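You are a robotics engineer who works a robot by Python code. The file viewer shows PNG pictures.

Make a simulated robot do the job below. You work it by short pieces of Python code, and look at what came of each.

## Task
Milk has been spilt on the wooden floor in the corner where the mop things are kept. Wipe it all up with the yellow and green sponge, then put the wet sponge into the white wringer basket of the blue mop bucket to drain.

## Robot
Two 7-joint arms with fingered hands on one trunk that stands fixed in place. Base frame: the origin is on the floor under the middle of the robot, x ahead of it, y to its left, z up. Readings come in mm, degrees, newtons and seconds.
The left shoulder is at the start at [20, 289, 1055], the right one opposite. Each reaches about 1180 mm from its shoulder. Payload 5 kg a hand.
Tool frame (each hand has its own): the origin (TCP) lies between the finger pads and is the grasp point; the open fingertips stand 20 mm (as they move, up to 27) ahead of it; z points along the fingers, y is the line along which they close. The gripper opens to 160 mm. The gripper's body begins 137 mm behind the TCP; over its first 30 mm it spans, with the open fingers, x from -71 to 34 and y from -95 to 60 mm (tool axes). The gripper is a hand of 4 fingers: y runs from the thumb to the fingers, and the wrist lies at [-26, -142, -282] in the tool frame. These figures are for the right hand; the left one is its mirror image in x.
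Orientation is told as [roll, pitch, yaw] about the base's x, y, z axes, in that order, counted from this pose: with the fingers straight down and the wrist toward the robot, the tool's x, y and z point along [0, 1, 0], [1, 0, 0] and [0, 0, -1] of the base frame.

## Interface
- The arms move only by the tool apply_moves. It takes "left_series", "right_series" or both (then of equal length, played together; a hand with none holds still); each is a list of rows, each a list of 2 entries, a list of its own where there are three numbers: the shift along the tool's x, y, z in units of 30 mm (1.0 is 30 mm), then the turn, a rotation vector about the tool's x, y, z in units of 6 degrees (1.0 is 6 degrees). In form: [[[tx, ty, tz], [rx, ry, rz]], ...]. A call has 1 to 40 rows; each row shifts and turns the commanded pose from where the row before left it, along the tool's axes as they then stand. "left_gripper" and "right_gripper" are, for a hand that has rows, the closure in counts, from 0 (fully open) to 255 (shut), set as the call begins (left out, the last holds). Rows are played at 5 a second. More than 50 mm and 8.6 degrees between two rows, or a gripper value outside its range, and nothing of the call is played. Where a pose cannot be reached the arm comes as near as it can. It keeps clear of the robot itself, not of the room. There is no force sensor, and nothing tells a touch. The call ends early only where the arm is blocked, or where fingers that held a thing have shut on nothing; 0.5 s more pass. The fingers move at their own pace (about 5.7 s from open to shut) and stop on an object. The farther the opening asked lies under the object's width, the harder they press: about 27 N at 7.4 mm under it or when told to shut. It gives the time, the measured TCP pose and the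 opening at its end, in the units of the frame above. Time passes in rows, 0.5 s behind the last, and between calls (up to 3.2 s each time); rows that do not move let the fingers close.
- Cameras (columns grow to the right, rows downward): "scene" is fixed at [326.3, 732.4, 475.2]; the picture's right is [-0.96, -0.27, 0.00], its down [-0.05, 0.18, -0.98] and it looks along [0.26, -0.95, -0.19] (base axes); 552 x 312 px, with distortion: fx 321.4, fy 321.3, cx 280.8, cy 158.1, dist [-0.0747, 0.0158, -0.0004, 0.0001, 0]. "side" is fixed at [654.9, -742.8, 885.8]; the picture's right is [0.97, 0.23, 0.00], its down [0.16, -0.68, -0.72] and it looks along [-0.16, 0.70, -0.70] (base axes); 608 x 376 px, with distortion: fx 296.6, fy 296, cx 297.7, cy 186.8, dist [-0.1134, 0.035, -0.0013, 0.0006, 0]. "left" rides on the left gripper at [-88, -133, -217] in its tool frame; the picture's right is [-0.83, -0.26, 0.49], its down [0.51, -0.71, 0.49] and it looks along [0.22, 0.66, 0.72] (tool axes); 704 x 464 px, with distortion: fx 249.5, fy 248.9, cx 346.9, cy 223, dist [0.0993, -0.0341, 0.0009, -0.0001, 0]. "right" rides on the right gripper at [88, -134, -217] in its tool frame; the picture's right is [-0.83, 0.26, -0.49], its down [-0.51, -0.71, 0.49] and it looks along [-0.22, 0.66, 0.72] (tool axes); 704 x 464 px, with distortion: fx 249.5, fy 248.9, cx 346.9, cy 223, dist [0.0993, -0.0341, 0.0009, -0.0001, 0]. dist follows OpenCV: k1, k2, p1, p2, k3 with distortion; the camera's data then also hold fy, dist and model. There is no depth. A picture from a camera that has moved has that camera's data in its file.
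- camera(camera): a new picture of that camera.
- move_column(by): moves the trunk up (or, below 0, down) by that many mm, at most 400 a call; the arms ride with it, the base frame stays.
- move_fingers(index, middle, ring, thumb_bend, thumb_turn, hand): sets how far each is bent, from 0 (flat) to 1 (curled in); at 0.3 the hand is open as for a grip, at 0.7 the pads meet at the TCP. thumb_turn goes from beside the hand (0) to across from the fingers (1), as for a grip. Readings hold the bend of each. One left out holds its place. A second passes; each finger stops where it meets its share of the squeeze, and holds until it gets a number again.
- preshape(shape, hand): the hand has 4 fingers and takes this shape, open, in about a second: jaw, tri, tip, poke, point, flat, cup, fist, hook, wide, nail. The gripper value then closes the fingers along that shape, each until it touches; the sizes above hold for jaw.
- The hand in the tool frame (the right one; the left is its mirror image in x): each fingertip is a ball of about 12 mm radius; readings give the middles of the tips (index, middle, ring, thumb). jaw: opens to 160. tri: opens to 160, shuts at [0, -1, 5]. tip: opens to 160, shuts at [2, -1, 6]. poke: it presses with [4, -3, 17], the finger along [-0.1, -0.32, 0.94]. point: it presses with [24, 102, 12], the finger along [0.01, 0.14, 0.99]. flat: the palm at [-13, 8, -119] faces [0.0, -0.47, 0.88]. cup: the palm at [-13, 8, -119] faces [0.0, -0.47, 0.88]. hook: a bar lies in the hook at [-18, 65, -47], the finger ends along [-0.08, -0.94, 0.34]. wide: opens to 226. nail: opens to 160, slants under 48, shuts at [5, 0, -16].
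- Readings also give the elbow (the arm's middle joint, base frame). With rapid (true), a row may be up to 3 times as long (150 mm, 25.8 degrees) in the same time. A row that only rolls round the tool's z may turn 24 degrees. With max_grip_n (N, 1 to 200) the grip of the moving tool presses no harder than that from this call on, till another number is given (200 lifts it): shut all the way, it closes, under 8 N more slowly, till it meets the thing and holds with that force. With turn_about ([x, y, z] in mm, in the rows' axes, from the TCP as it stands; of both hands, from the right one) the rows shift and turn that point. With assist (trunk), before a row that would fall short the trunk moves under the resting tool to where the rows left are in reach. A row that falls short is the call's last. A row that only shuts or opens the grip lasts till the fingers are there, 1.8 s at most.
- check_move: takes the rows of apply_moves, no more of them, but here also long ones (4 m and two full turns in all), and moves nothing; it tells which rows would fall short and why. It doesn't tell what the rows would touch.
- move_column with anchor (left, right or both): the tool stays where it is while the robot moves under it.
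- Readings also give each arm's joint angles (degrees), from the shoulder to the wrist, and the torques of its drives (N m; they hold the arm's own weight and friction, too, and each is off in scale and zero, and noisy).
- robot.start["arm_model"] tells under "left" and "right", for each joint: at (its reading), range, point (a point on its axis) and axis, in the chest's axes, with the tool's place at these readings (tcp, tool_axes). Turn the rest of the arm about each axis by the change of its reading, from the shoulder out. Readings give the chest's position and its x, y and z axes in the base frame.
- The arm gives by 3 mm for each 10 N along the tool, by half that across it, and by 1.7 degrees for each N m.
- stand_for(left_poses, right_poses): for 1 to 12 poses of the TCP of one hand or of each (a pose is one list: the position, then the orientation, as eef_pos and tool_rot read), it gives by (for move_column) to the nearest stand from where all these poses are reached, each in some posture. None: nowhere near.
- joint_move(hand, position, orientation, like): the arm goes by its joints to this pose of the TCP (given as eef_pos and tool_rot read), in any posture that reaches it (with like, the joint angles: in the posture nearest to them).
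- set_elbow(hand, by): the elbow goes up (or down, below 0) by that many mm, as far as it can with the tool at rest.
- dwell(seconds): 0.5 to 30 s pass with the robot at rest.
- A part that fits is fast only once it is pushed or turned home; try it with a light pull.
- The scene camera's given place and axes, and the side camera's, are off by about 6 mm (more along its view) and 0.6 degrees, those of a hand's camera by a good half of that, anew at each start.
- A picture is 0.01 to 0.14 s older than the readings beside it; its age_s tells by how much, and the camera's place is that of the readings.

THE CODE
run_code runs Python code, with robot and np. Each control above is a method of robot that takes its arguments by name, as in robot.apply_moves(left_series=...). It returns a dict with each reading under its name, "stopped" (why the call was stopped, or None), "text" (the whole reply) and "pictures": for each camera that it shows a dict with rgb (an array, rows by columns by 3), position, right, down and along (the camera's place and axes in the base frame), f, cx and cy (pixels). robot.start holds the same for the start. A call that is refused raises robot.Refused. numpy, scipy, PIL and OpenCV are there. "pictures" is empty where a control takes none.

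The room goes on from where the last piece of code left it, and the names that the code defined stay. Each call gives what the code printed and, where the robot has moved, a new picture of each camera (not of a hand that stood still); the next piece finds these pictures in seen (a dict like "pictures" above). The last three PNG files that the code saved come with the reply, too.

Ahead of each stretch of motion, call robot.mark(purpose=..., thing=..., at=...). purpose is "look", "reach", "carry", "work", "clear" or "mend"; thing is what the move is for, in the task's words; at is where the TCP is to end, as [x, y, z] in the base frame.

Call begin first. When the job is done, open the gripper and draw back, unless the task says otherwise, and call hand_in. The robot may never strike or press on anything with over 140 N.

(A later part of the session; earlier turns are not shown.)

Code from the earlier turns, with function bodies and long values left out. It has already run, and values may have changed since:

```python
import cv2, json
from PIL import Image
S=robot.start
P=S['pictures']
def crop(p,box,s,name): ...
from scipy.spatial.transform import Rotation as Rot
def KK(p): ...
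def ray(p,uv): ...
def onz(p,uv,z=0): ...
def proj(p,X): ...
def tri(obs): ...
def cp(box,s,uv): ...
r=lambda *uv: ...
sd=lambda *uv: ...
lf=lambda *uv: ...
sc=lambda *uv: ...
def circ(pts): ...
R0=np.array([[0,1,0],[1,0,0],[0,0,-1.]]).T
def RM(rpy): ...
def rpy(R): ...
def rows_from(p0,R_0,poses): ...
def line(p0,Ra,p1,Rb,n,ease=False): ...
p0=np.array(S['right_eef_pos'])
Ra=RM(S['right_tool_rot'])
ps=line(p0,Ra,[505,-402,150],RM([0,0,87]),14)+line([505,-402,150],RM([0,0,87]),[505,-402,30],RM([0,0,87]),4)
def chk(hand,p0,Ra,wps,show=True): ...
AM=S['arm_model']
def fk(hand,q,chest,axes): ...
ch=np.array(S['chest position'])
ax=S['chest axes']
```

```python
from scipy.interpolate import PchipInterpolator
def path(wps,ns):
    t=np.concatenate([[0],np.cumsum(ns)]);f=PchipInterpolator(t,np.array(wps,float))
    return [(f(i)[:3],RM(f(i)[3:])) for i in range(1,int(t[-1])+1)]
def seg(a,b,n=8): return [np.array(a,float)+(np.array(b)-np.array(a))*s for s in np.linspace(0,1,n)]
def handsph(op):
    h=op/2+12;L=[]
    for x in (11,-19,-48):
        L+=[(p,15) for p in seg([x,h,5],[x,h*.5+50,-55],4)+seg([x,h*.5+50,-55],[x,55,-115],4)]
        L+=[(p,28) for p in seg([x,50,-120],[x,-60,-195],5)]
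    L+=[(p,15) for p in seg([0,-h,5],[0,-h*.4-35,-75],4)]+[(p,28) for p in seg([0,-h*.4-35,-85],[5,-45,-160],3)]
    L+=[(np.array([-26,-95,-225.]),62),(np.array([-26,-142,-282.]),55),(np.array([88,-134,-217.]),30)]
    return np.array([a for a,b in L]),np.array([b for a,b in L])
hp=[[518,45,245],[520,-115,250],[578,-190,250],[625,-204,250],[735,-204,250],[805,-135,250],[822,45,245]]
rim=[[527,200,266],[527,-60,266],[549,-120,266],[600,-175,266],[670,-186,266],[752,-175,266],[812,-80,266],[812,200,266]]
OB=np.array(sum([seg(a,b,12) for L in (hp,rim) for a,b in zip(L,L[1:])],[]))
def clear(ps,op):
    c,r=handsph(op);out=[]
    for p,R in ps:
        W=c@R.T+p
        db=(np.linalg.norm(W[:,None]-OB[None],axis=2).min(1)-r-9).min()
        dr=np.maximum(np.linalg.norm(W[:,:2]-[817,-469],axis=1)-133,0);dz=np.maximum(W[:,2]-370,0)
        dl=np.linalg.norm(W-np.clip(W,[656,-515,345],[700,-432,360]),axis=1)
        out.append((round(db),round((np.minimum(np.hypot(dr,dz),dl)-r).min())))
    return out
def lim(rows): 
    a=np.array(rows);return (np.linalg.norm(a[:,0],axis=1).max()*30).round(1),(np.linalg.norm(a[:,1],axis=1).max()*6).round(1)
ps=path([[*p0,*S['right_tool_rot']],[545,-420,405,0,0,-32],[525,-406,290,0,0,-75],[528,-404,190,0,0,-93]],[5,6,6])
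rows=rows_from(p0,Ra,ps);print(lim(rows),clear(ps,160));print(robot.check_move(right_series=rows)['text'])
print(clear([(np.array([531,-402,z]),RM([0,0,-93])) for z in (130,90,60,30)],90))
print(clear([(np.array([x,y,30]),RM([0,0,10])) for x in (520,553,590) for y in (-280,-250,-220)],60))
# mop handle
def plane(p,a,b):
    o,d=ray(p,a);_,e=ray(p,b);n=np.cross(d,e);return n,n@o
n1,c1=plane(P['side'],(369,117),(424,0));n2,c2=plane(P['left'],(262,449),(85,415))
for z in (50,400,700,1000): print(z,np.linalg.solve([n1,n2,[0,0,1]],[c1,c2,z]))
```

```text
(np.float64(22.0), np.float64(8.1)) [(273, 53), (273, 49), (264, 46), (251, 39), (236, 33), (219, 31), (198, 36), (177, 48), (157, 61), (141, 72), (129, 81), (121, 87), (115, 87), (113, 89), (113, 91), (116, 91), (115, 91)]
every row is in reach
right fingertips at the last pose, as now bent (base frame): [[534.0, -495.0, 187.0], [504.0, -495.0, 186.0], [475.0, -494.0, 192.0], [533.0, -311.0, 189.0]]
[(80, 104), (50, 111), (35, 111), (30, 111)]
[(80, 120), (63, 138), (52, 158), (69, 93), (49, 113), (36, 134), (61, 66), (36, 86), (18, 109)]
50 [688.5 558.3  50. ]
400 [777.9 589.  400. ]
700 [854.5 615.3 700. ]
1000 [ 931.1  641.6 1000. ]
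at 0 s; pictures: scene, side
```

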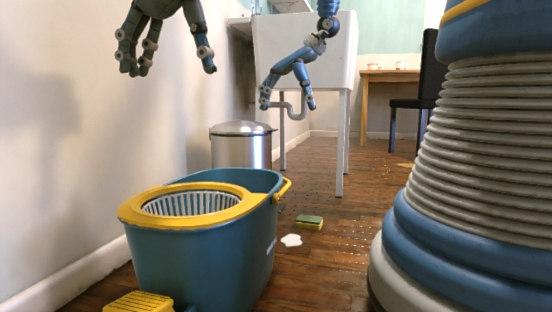

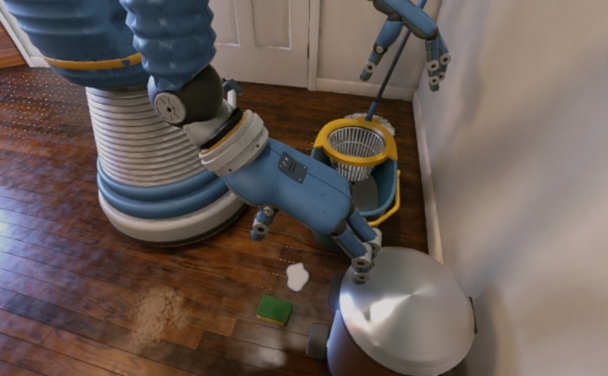

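```python
robot.mark(purpose='reach',thing='yellow and green sponge',at=[530,-402,30])
o=robot.apply_moves(right_series=rows,right_gripper=110)
print(o['text'])
if not o['stopped']:
    o=robot.move_column(by=max(-57,o['trunk travel left (down, up)'][0]))
    print(o['text'])
```

```text
time_s: 4.8
left_eef_pos: [756.8, 62.7, 546.2]
left_tool_rot: [0.2, 0.0, -0.1]
left_opening: 159.4
left_shape: jaw
left_bend: [0.3, 0.3, 0.3, 0.3, 0.97]
left_fingertips: [[-10.8, 90.8, 5.2], [18.1, 92.1, 6.2], [47.7, 92.6, 0.0], [-0.2, -93.8, 3.0]]
left_joint angles: [112.1, -7.4, 17.8, 89.6, 52.0, 24.6, -47.0]
left_joint torques: [51.2, 4.27, 6.49, -7.44, -0.67, 2.04, -0.38]
left_elbow: [441.0, 218.9, 1191.8]
right_eef_pos: [529.4, -402.1, 192.8]
right_tool_rot: [-0.1, 0.3, -92.9]
right_opening: 90.8
right_shape: jaw
right_bend: [0.47, 0.47, 0.47, 0.47, 1.0]
right_fingertips: [[11.2, 58.0, 5.7], [-18.7, 58.3, 6.5], [-48.4, 59.5, 0.4], [0.7, -59.6, 5.1]]
right_joint angles: [72.0, 4.8, 11.8, 67.9, 88.8, 46.2, -6.0]
right_joint torques: [37.83, -2.31, -0.05, -3.05, -0.46, 3.84, 0.4]
right_elbow: [435.2, -320.0, 883.9]
right joints allow a turn about the tool's z of: [70.0, -210.0]
trunk travel left (down, up): [-57.0, 633.0]
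chest position: [9.0, -0.6, 1053.2]
chest axes: [[1.0, 0.0, -0.0082], [0.0, 1.0, 0.0014], [0.0082, -0.0014, 1.0]]
time_s: 6.3
left_eef_pos: [758.2, 64.1, 489.8]
left_tool_rot: [0.1, 0.0, -0.1]
left_opening: 159.4
left_shape: jaw
left_bend: [0.3, 0.3, 0.3, 0.3, 0.97]
left_fingertips: [[-10.8, 90.8, 5.2], [18.1, 92.1, 6.2], [47.7, 92.6, 0.0], [-0.2, -93.8, 3.0]]
left_joint angles: [112.2, -7.3, 17.9, 89.6, 52.1, 24.5, -47.3]
left_joint torques: [51.36, 3.68, 6.33, -9.15, -0.39, 1.92, -0.35]
left_elbow: [441.7, 220.8, 1136.5]
right_eef_pos: [528.2, -401.9, 136.9]
right_tool_rot: [-0.1, 0.3, -92.9]
right_opening: 90.8
right_shape: jaw
right_bend: [0.47, 0.47, 0.47, 0.47, 1.0]
right_fingertips: [[11.2, 58.0, 5.7], [-18.7, 58.3, 6.5], [-48.4, 59.5, 0.4], [0.7, -59.6, 5.1]]
right_joint angles: [72.1, 4.5, 11.2, 67.9, 89.4, 45.8, -6.1]
right_joint torques: [38.05, -1.98, -0.1, -2.72, -0.5, 3.79, 0.42]
right_elbow: [434.1, -318.4, 826.7]
trunk travel left (down, up): [0.0, 690.0]
chest position: [9.2, -1.4, 996.1]
chest axes: [[1.0, 0.0, -0.0082], [0.0, 1.0, 0.0013], [0.0082, -0.0013, 1.0]]
at 6 s; pictures: scene, right, left, side
```

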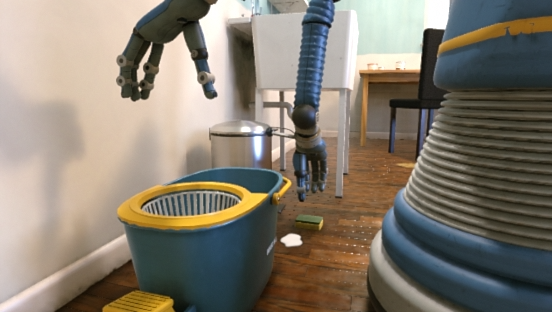

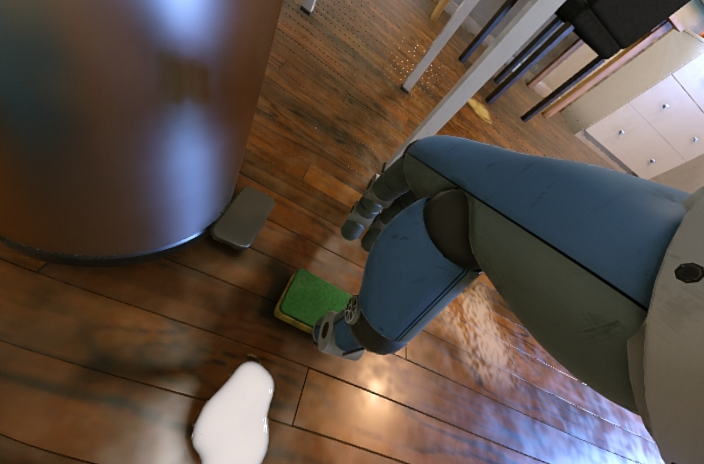

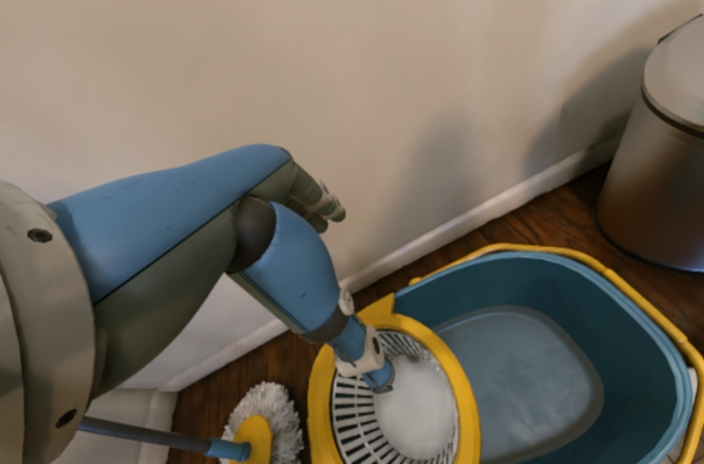

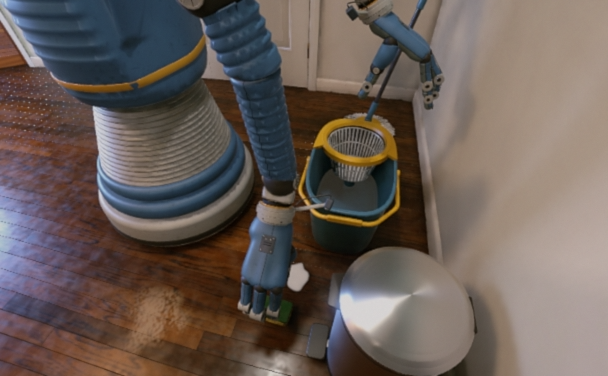

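```python
P1=dict(seen)
def over(p,box,s,name,lines=(),pts=()):
    im=Image.fromarray(p['rgb']).crop(box); im=np.array(im.resize((im.width*s,im.height*s),Image.BICUBIC))
    f=lambda X:((proj(p,X)-box[:2]+.5)*s-.5).round().astype(np.int32)
    for L in lines: cv2.polylines(im,[f(L)],True,(255,0,0),1)
    for X in pts: cv2.circle(im,tuple(int(v) for v in f(X)[0]),4,(255,0,255),1)
    Image.fromarray(im).save(name)
def rect(c,yaw,a,b,z):
    R=Rot.from_euler('z',yaw,degrees=True).as_matrix()
    return [R@[sx*a/2,sy*b/2,0]+[c[0],c[1],z] for sx,sy in ((1,1),(1,-1),(-1,-1),(-1,1))]
def tips(o): return np.array(o['right_fingertips'])@RM(o['right_tool_rot']).T+o['right_eef_pos']
L=[rect((518,-402),-3.3,95,63,z) for z in (0,30)]
over(P1['right'],(260,200,390,370),6,'a.png',L,tips(o))
over(P1['scene'],(260,140,350,260),8,'b.png',L,tips(o))
over(P1['side'],(220,180,350,340),6,'c.png',L,tips(o))
print(tips(o))
```

```text
[[ 536.4 -460.4  130.9]
 [ 506.6 -459.1  130.1]
 [ 476.9 -458.9  136.3]
 [ 531.9 -342.4  132.1]]
at 6 s; pictures: a.png, b.png, c.png
```

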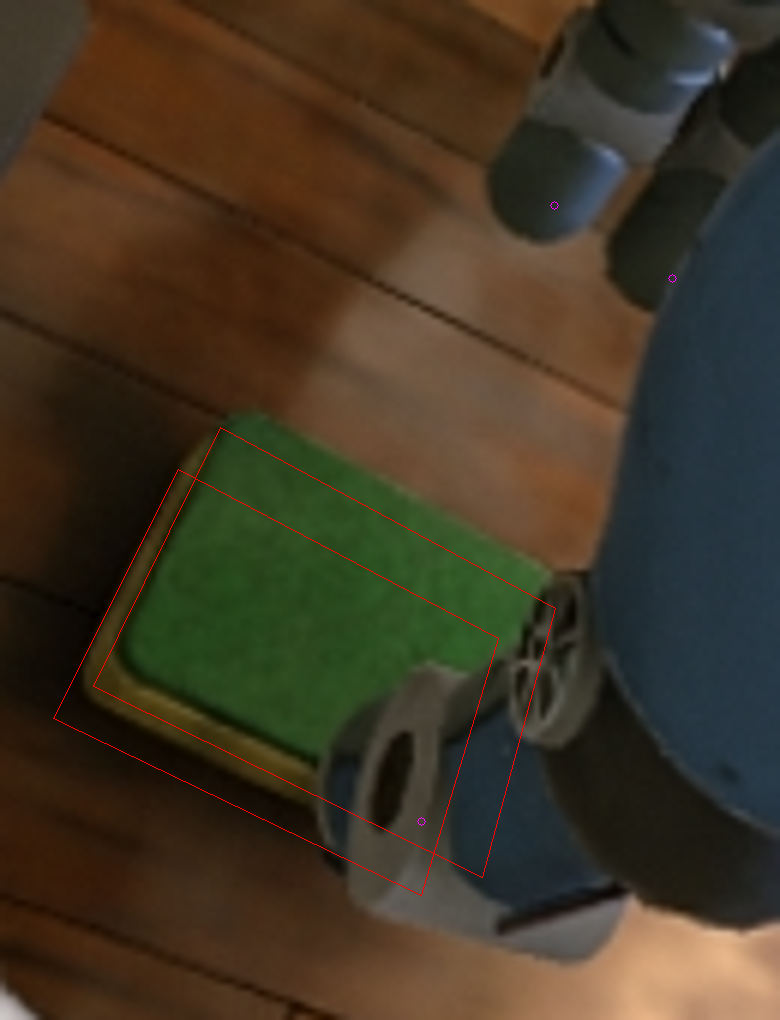

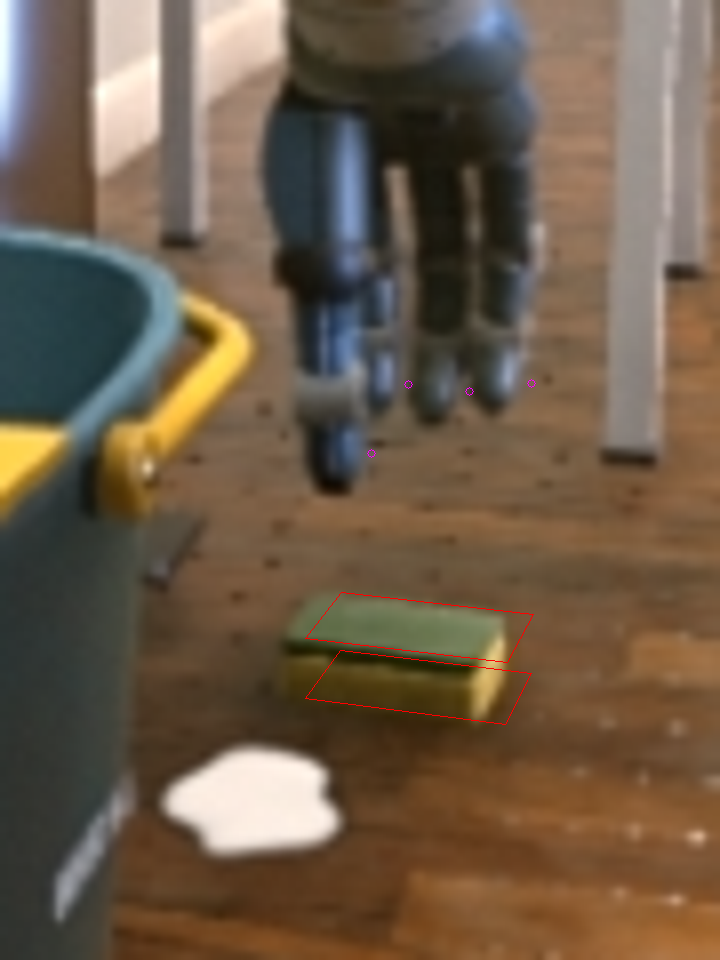

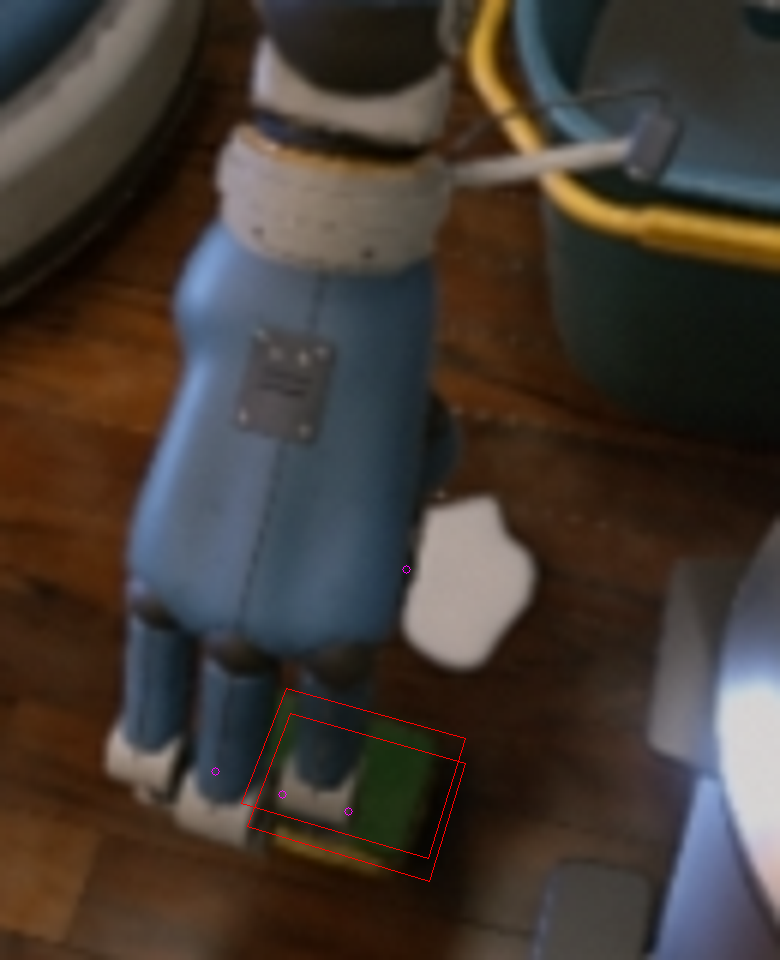

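```python
def cur(o,h='right'): return np.array(o[h+'_eef_pos']),RM(o[h+'_tool_rot'])
def brief(o):
    print(o['stopped'],o['time_s'],{k:v for k,v in o.items() if k.startswith('right')},o['chest position'])
p,R=cur(o)
ps=line(p,R,[528,-403,26.5],RM([0,0,-93]),9,ease=True)
rows=rows_from(p,R,ps);t=robot.check_move(right_series=rows)['text'];print(t)
if t.startswith('every'):
    o=robot.apply_moves(right_series=rows);brief(o);print(tips(o))
    L=[rect((515,-403),-3.3,95,63,z) for z in (0,30)]
    pp=o['pictures'];print(pp.keys())
    crop(pp['right'],(260,180,440,400),5,'a.png')
    crop(pp['scene'],(260,160,350,260),8,'b.png')
    crop(pp['side'],(220,200,360,350),6,'c.png')
```

```text
every row is in reach
right fingertips at the last pose, as now bent (base frame): [[536.0, -463.0, 20.0], [506.0, -461.0, 20.0], [477.0, -461.0, 26.0], [531.0, -346.0, 20.0]]
None 9.3 {'right_eef_pos': [530.6, -405.0, 26.3], 'right_tool_rot': [0.1, -0.2, -93.3], 'right_opening': 90.8, 'right_shape': 'jaw', 'right_bend': [0.47, 0.47, 0.47, 0.47, 1.0], 'right_fingertips': [[11.2, 58.0, 5.7], [-18.7, 58.3, 6.5], [-48.4, 59.5, 0.4], [0.7, -59.6, 5.1]], 'right_joint angles': [51.3, 2.9, 17.2, 34.4, 95.7, 48.4, -23.3], 'right_joint torques': [35.62, -1.13, -0.92, -8.1, -1.32, 3.44, 0.5], 'right_elbow': [349.8, -301.0, 690.2], "right joints allow a turn about the tool's z of": [10.0, -150.0]} [9.0, -1.4, 996.0]
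[[ 538.5 -463.6   20.8]
 [ 508.6 -462.1   20. ]
 [ 478.9 -461.6   26. ]
 [ 534.7 -345.6   21. ]]
dict_keys([])
Traceback (most recent call last):
  File "code10", line 12, in <module>
    crop(pp['right'],(260,180,440,400),5,'a.png')
         ~~^^^^^^^^^
KeyError: 'right'
at 9 s; pictures: scene, right, side
```

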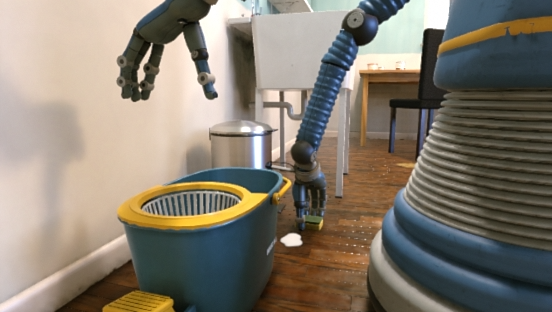

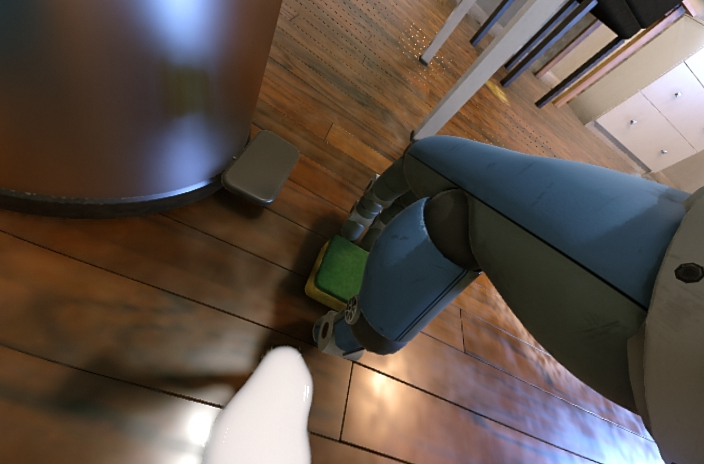

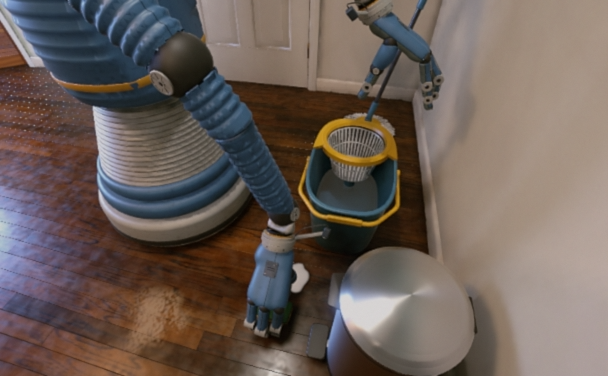

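```python
P2=dict(seen)
over(P2['right'],(280,190,400,370),6,'a.png',L,tips(o))
crop(P2['scene'],(270,170,350,255),10,'b.png')
crop(P2['side'],(220,200,360,350),6,'c.png')
```

```text
at 9 s; pictures: a.png, b.png, c.png
```

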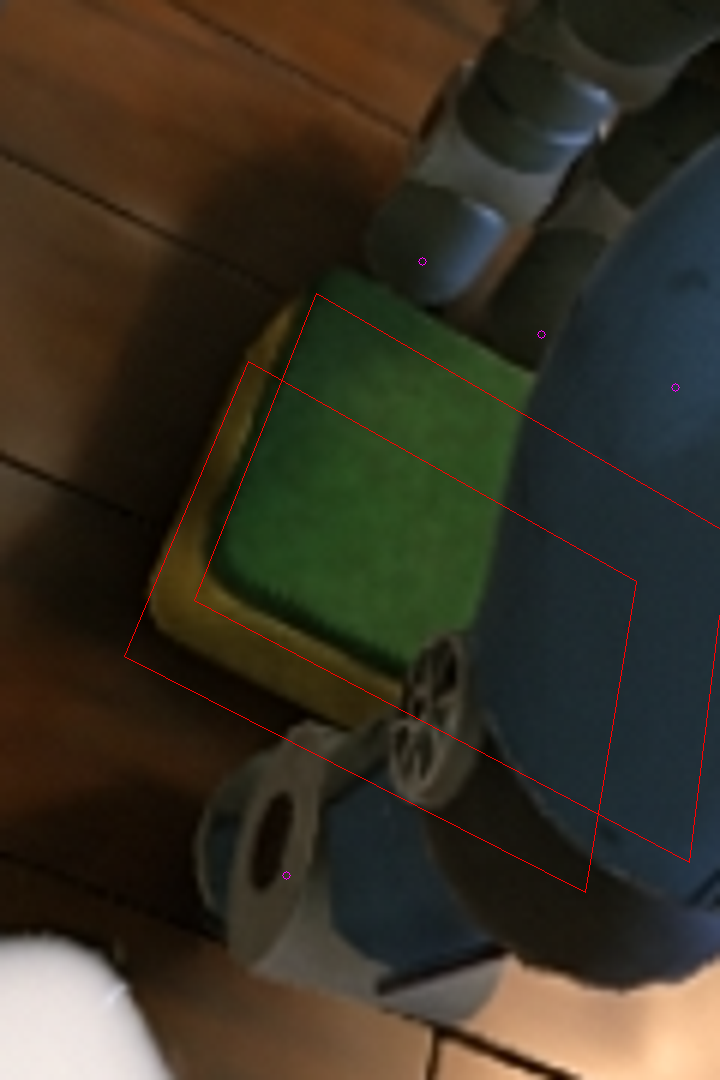

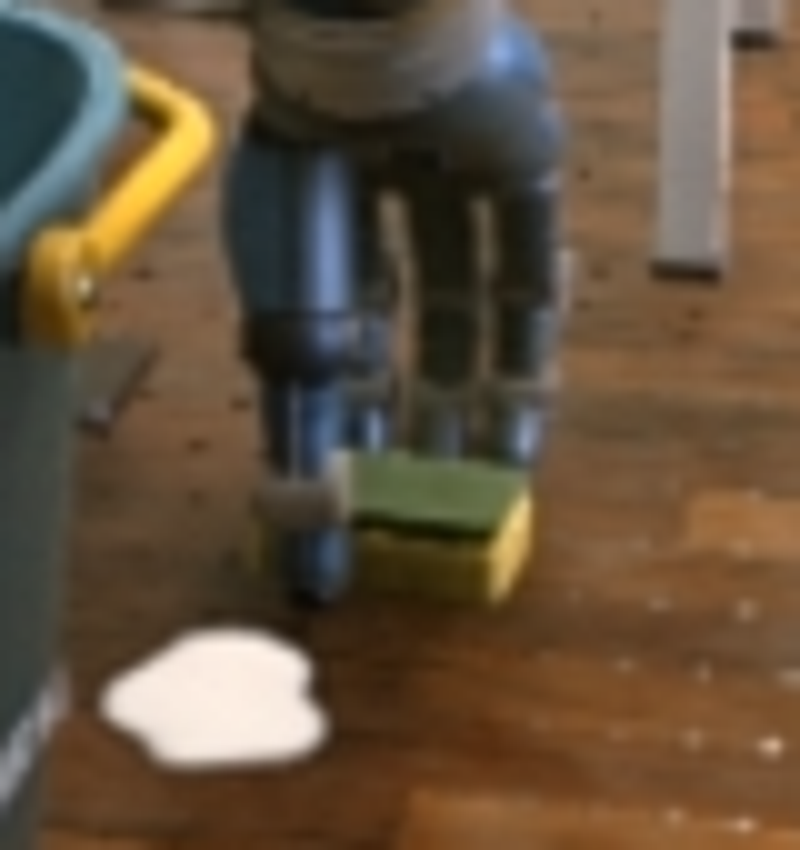

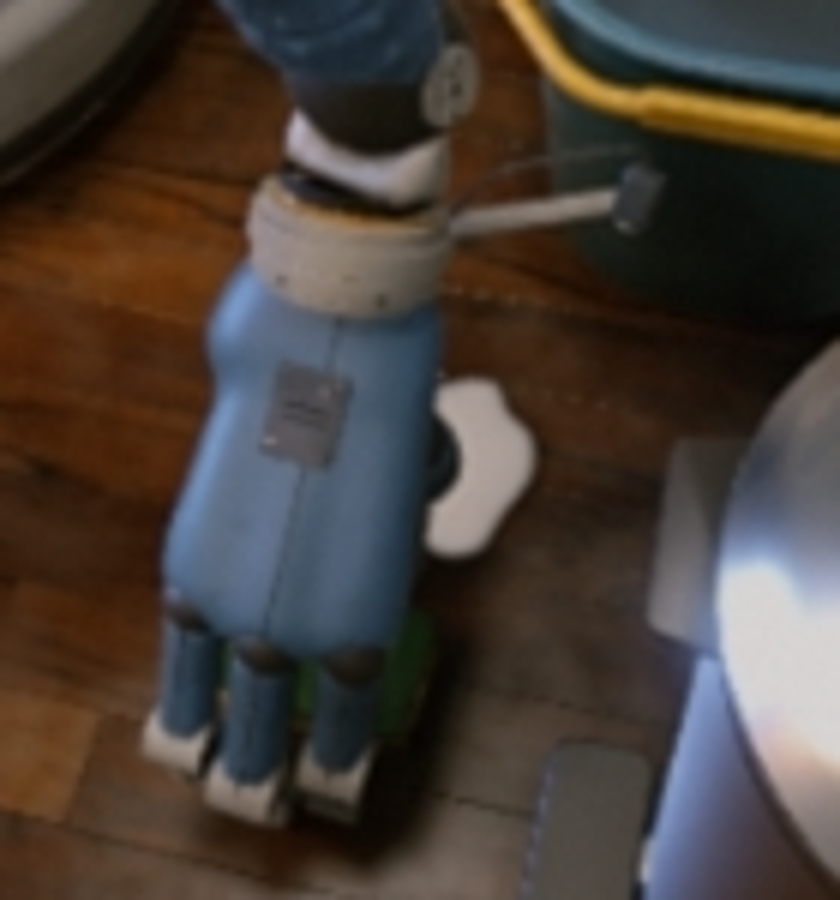

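```python
Z=[[0,0,0],[0,0,0]]
o=robot.apply_moves(right_series=[Z],right_gripper=255,max_grip_n=15);brief(o);print(tips(o))
def snap():
    return {c:robot.camera(camera=c)['pictures'][c] for c in ('right','scene','side')}
pp=snap();P3=pp
over(pp['right'],(280,190,400,370),6,'a.png',L,tips(o))
crop(pp['scene'],(270,170,350,255),10,'b.png')
```

```text
None 13.2 {'right_eef_pos': [529.5, -403.8, 26.0], 'right_tool_rot': [0.0, -0.1, -93.3], 'right_opening': 21.4, 'right_shape': 'jaw', 'right_bend': [0.7, 0.7, 0.7, 0.58, 1.0], 'right_fingertips': [[9.7, 12.8, 5.9], [-19.9, 12.8, 6.2], [-49.1, 10.0, 1.2], [1.7, -37.1, 4.2]], 'right_joint angles': [51.4, 2.9, 17.3, 34.7, 95.8, 48.4, -23.3], 'right_joint torques': [34.07, -1.47, -0.66, -6.67, -1.33, 2.96, 0.4], 'right_elbow': [347.7, -303.7, 693.9], "right joints allow a turn about the tool's z of": [10.0, -150.0]} [8.8, -1.2, 996.0]
[[ 538.4 -417.1   20.1]
 [ 508.9 -415.4   19.8]
 [ 479.9 -411.    24.8]
 [ 533.3 -366.9   21.7]]
at 13 s; pictures: scene, right, side, a.png, b.png
```

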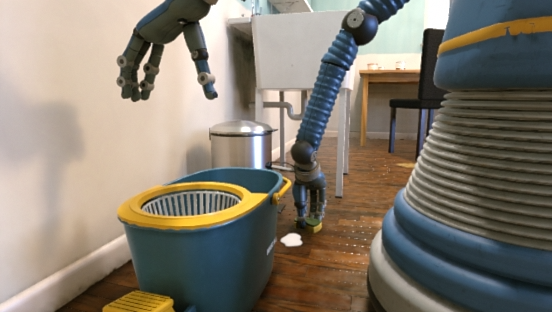

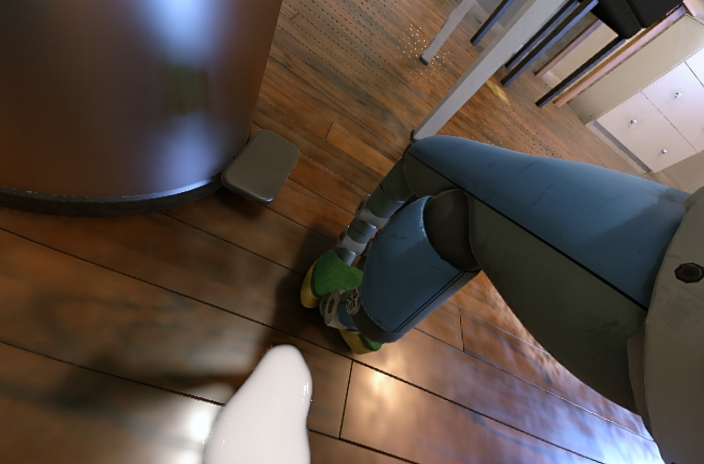

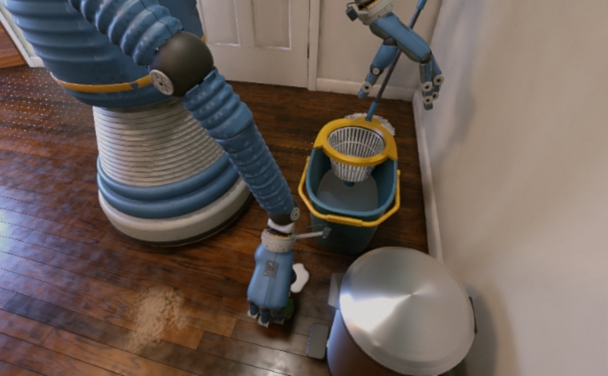

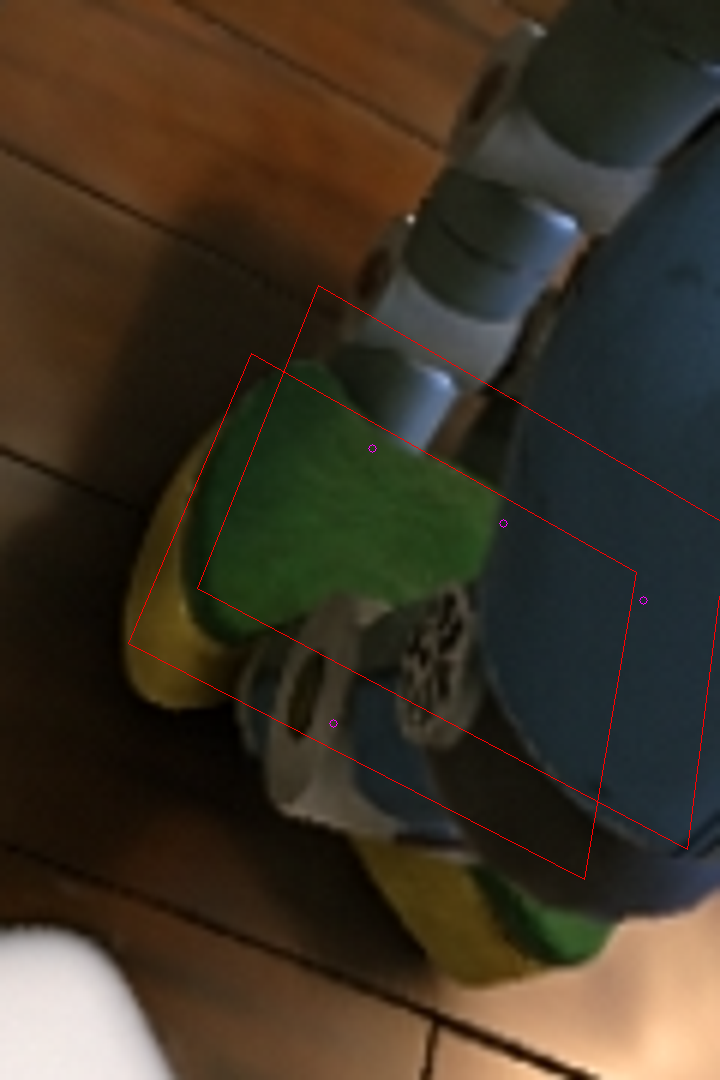

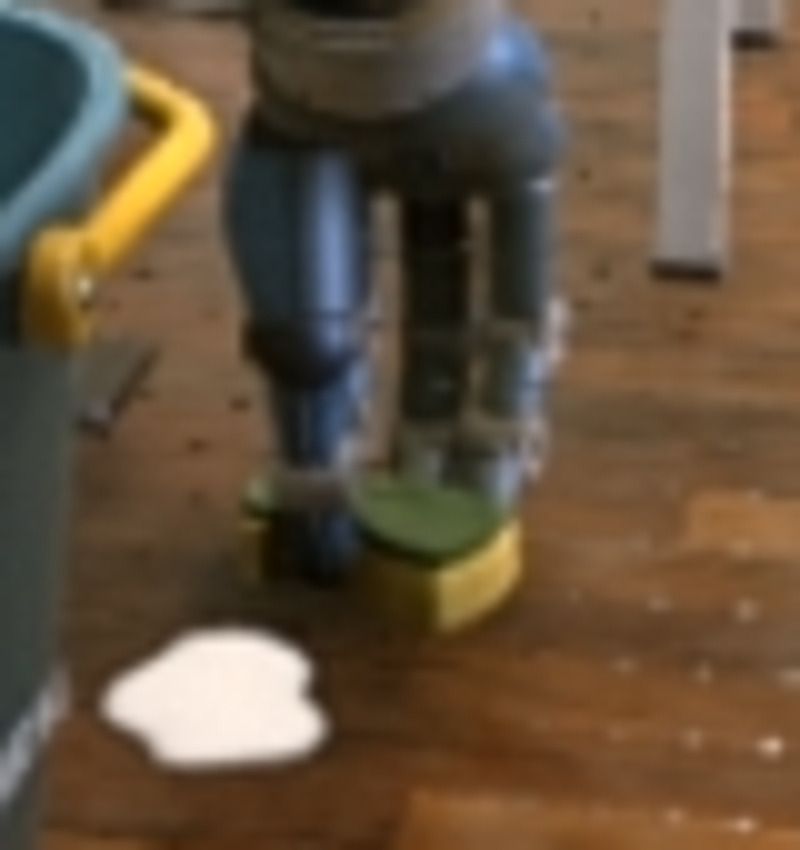

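```python
robot.mark(purpose='mend',thing='yellow and green sponge',at=[530,-404,26])
o=robot.apply_moves(right_series=[Z],right_gripper=180);brief(o);print(tips(o))
pp=snap();P3=pp
over(pp['right'],(280,190,400,370),6,'a.png',L,tips(o))
crop(pp['scene'],(270,170,350,255),10,'b.png')
```

```text
None 14.6 {'right_eef_pos': [529.1, -402.6, 26.4], 'right_tool_rot': [0.0, -0.2, -93.3], 'right_opening': 47.9, 'right_shape': 'jaw', 'right_bend': [0.58, 0.57, 0.58, 0.6, 1.0], 'right_fingertips': [[10.2, 36.5, 6.7], [-20.6, 39.2, 6.7], [-47.8, 37.5, 0.1], [0.7, -29.0, 3.7]], 'right_joint angles': [51.3, 2.9, 17.3, 34.4, 95.8, 48.5, -23.4], 'right_joint torques': [35.48, -1.87, -0.36, -7.98, -1.39, 3.33, 0.43], 'right_elbow': [348.7, -301.2, 692.3], "right joints allow a turn about the tool's z of": [10.0, -150.0]} [9.0, -1.4, 996.0]
[[ 537.2 -439.6   19.8]
 [ 506.3 -440.6   19.8]
 [ 479.2 -437.3   26.4]
 [ 531.5 -373.7   22.6]]
at 15 s; pictures: scene, right, side, a.png, b.png
```

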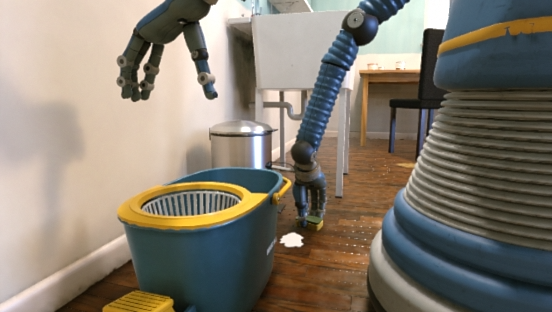

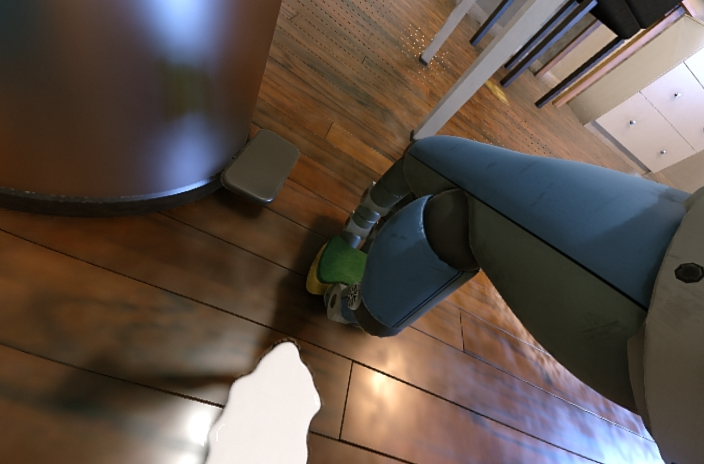

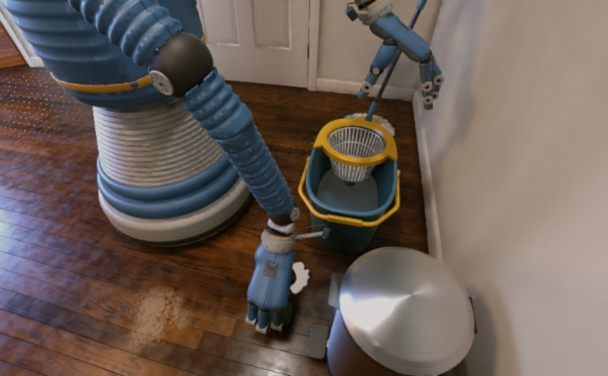

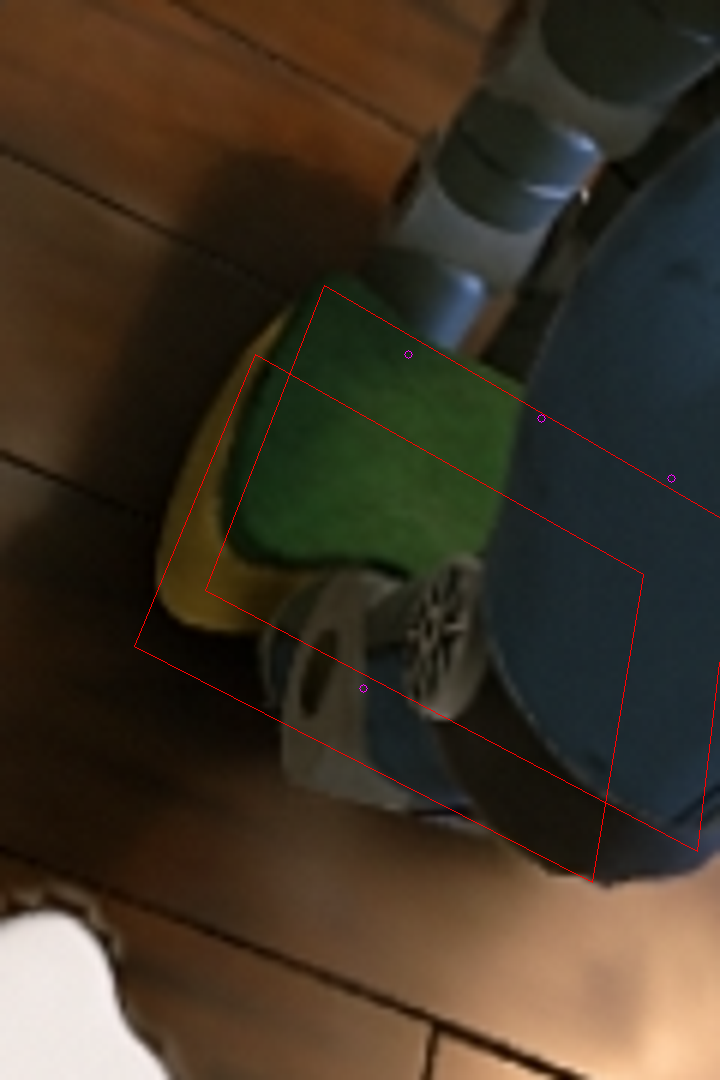

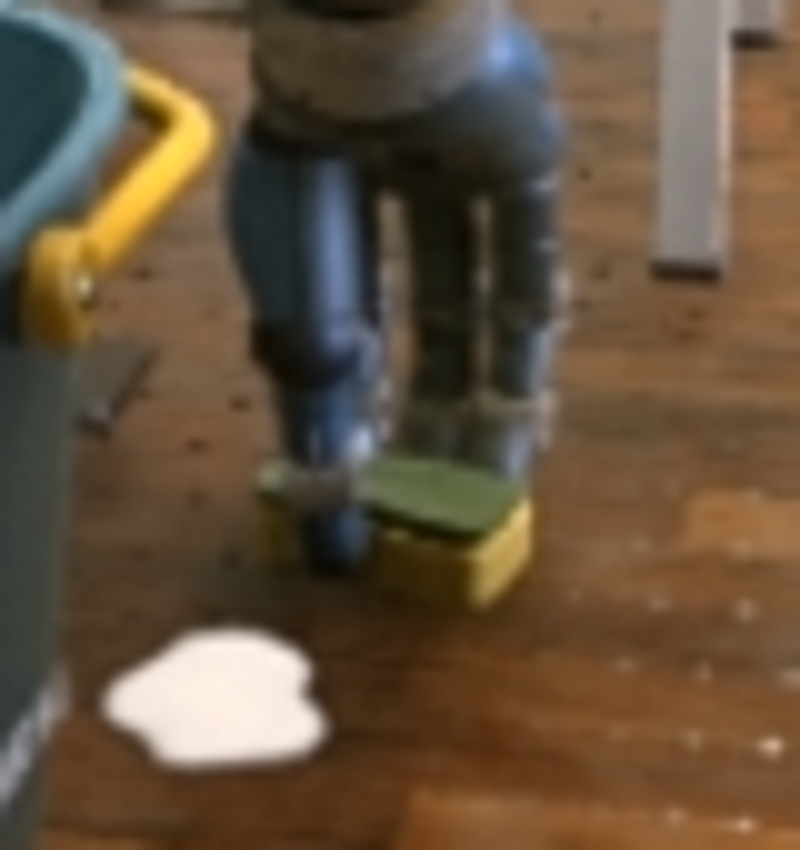

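```python
def ortho(p,x0=420,x1=700,y0=-420,y1=-140,s=2,z=1):
    xs=np.arange(x0,x1,1/s);ys=np.arange(y1,y0,-1/s)
    X,Y=np.meshgrid(xs,ys);uv=proj(p,np.stack([X.ravel(),Y.ravel(),np.full(X.size,z)],1)).astype(np.float32).reshape(*X.shape,2)
    im=cv2.remap(p['rgb'],uv[...,0],uv[...,1],cv2.INTER_CUBIC)
    for x in range((x0//50+1)*50,x1,50):
        for y in range((y0//50+1)*50,y1,50): cv2.drawMarker(im,(int((x-x0)*s),int((y1-y)*s)),(0,255,255),cv2.MARKER_CROSS,6)
        cv2.putText(im,str(x),(int((x-x0)*s)-14,12),0,.4,(0,255,255))
    for y in range((y0//50+1)*50,y1,50): cv2.putText(im,str(y),(0,int((y1-y)*s)+4),0,.4,(0,255,255))
    return im
P4=dict(seen)
Image.fromarray(np.vstack([np.hstack([ortho(P['right']),ortho(P4['right'])]),np.hstack([ortho(P4['scene']),ortho(P4['side'])])])).save('a.png')
```

```text
at 15 s; pictures: a.png
```

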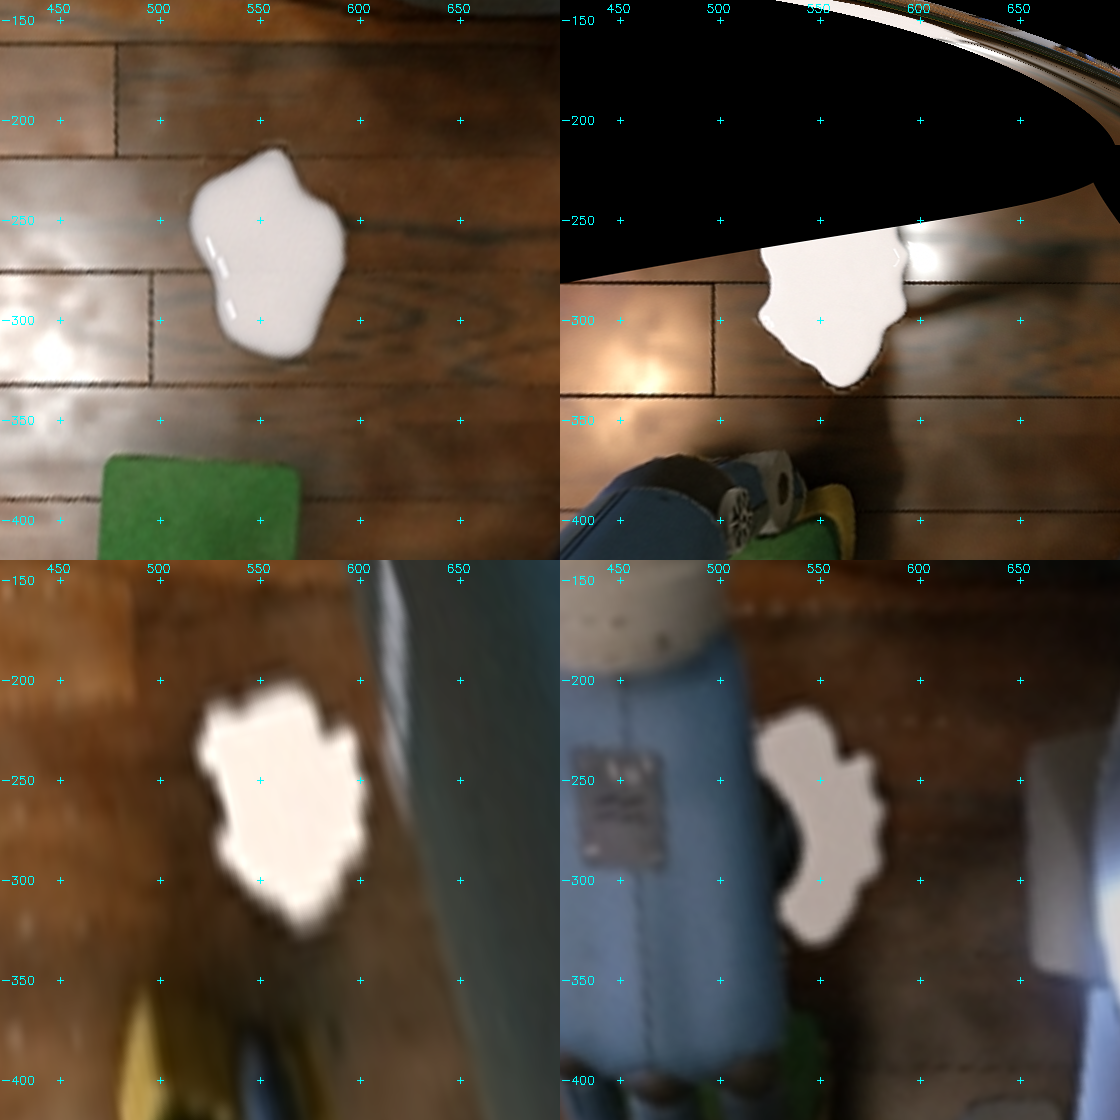

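```python
SPC=np.array([-14,2,0.])
def tcp_for(x,y,z,yaw): return np.array([x,y,z])-RM([0,0,yaw])@SPC
p,R=cur(o)
tg=tcp_for(572,-312,40,8)
ps=path([[*p,*o['right_tool_rot']],[529,-402,52,0,0,-86],[543,-362,68,0,0,-40],[562,-310,56,0,0,1],[*tg,0,0,8]],[3,6,6,3])
rows=rows_from(p,R,ps);t=robot.check_move(right_series=rows)['text'];c=np.array(clear(ps,48)).min(0);print(t,lim(rows),c)
if t.startswith('every') and c.min()>20:
    robot.mark(purpose='carry',thing='sponge to the spilt milk',at=tg.round().tolist())
    o=robot.apply_moves(right_series=rows);brief(o);print(tg,tips(o))
    pp=snap()
    crop(pp['right'],(200,190,420,400),5,'a.png')
    crop(pp['scene'],(260,170,350,260),10,'b.png')
    crop(pp['side'],(240,220,350,330),8,'c.png')
```

```text
every row is in reach
right fingertips at the last pose, as now bent (base frame): [[601.0, -285.0, 33.0], [607.0, -315.0, 33.0], [608.0, -343.0, 39.0], [538.0, -304.0, 36.0]] (np.float64(10.7), np.float64(9.0)) [14 69]
at 15 s; pictures: scene, side
```

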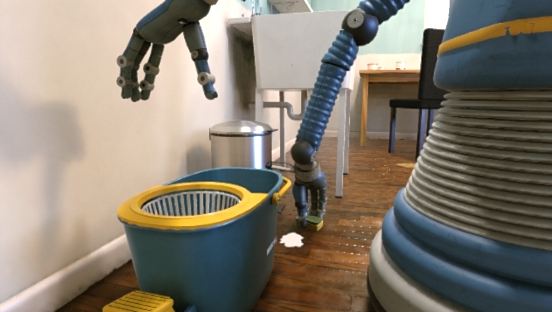

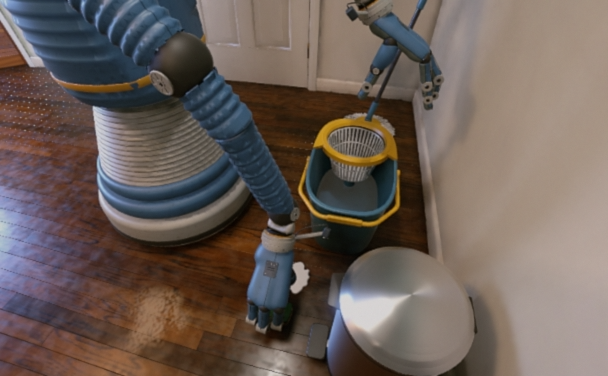

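```python
ps=path([[*p,*o['right_tool_rot']],[523,-406,52,0,0,-86],[520,-388,68,0,0,-42],[552,-320,56,0,0,1],[*tg,0,0,8]],[3,7,6,3])
rows=rows_from(p,R,ps);t=robot.check_move(right_series=rows)['text'];c=np.array(clear(ps,48)).min(0);print(t,lim(rows),c)
if t.startswith('every') and c.min()>20 and lim(rows)[1]<8.6:
    robot.mark(purpose='carry',thing='sponge to the spilt milk',at=tg.round().tolist())
    o=robot.apply_moves(right_series=rows);brief(o);print(tg,tips(o))
    pp=snap()
    crop(pp['right'],(200,190,420,400),5,'a.png')
    crop(pp['scene'],(260,170,350,260),10,'b.png')
    crop(pp['side'],(240,220,350,330),8,'c.png')
```

```text
every row is in reach
right fingertips at the last pose, as now bent (base frame): [[601.0, -285.0, 33.0], [607.0, -315.0, 33.0], [608.0, -343.0, 39.0], [538.0, -303.0, 36.0]] (np.float64(15.7), np.float64(8.4)) [27 71]
None 20.1 {'right_eef_pos': [567.6, -300.3, 37.9], 'right_tool_rot': [0.0, 0.1, 7.8], 'right_opening': 46.7, 'right_shape': 'jaw', 'right_bend': [0.56, 0.57, 0.6, 0.59, 1.0], 'right_fingertips': [[11.5, 39.6, 7.0], [-18.4, 38.0, 6.1], [-47.9, 33.6, 1.3], [0.8, -35.7, 4.7]], 'right_joint angles': [57.9, -2.2, -13.3, 57.1, -11.7, 37.9, 16.2], 'right_joint torques': [35.9, -3.72, -3.01, -6.21, 0.6, 3.89, 0.38], 'right_elbow': [382.3, -280.6, 733.3], "right joints allow a turn about the tool's z of": [90.0, -50.0]} [8.2, -2.1, 997.2]
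[ 568.1 -298.4   40. ] [[ 605.3 -283.5   30.8]
 [ 607.7 -313.4   31.7]
 [ 607.4 -343.2   36.5]
 [ 532.1 -304.4   33.3]]
at 20 s; pictures: scene, right, side, a.png, b.png, c.png
```

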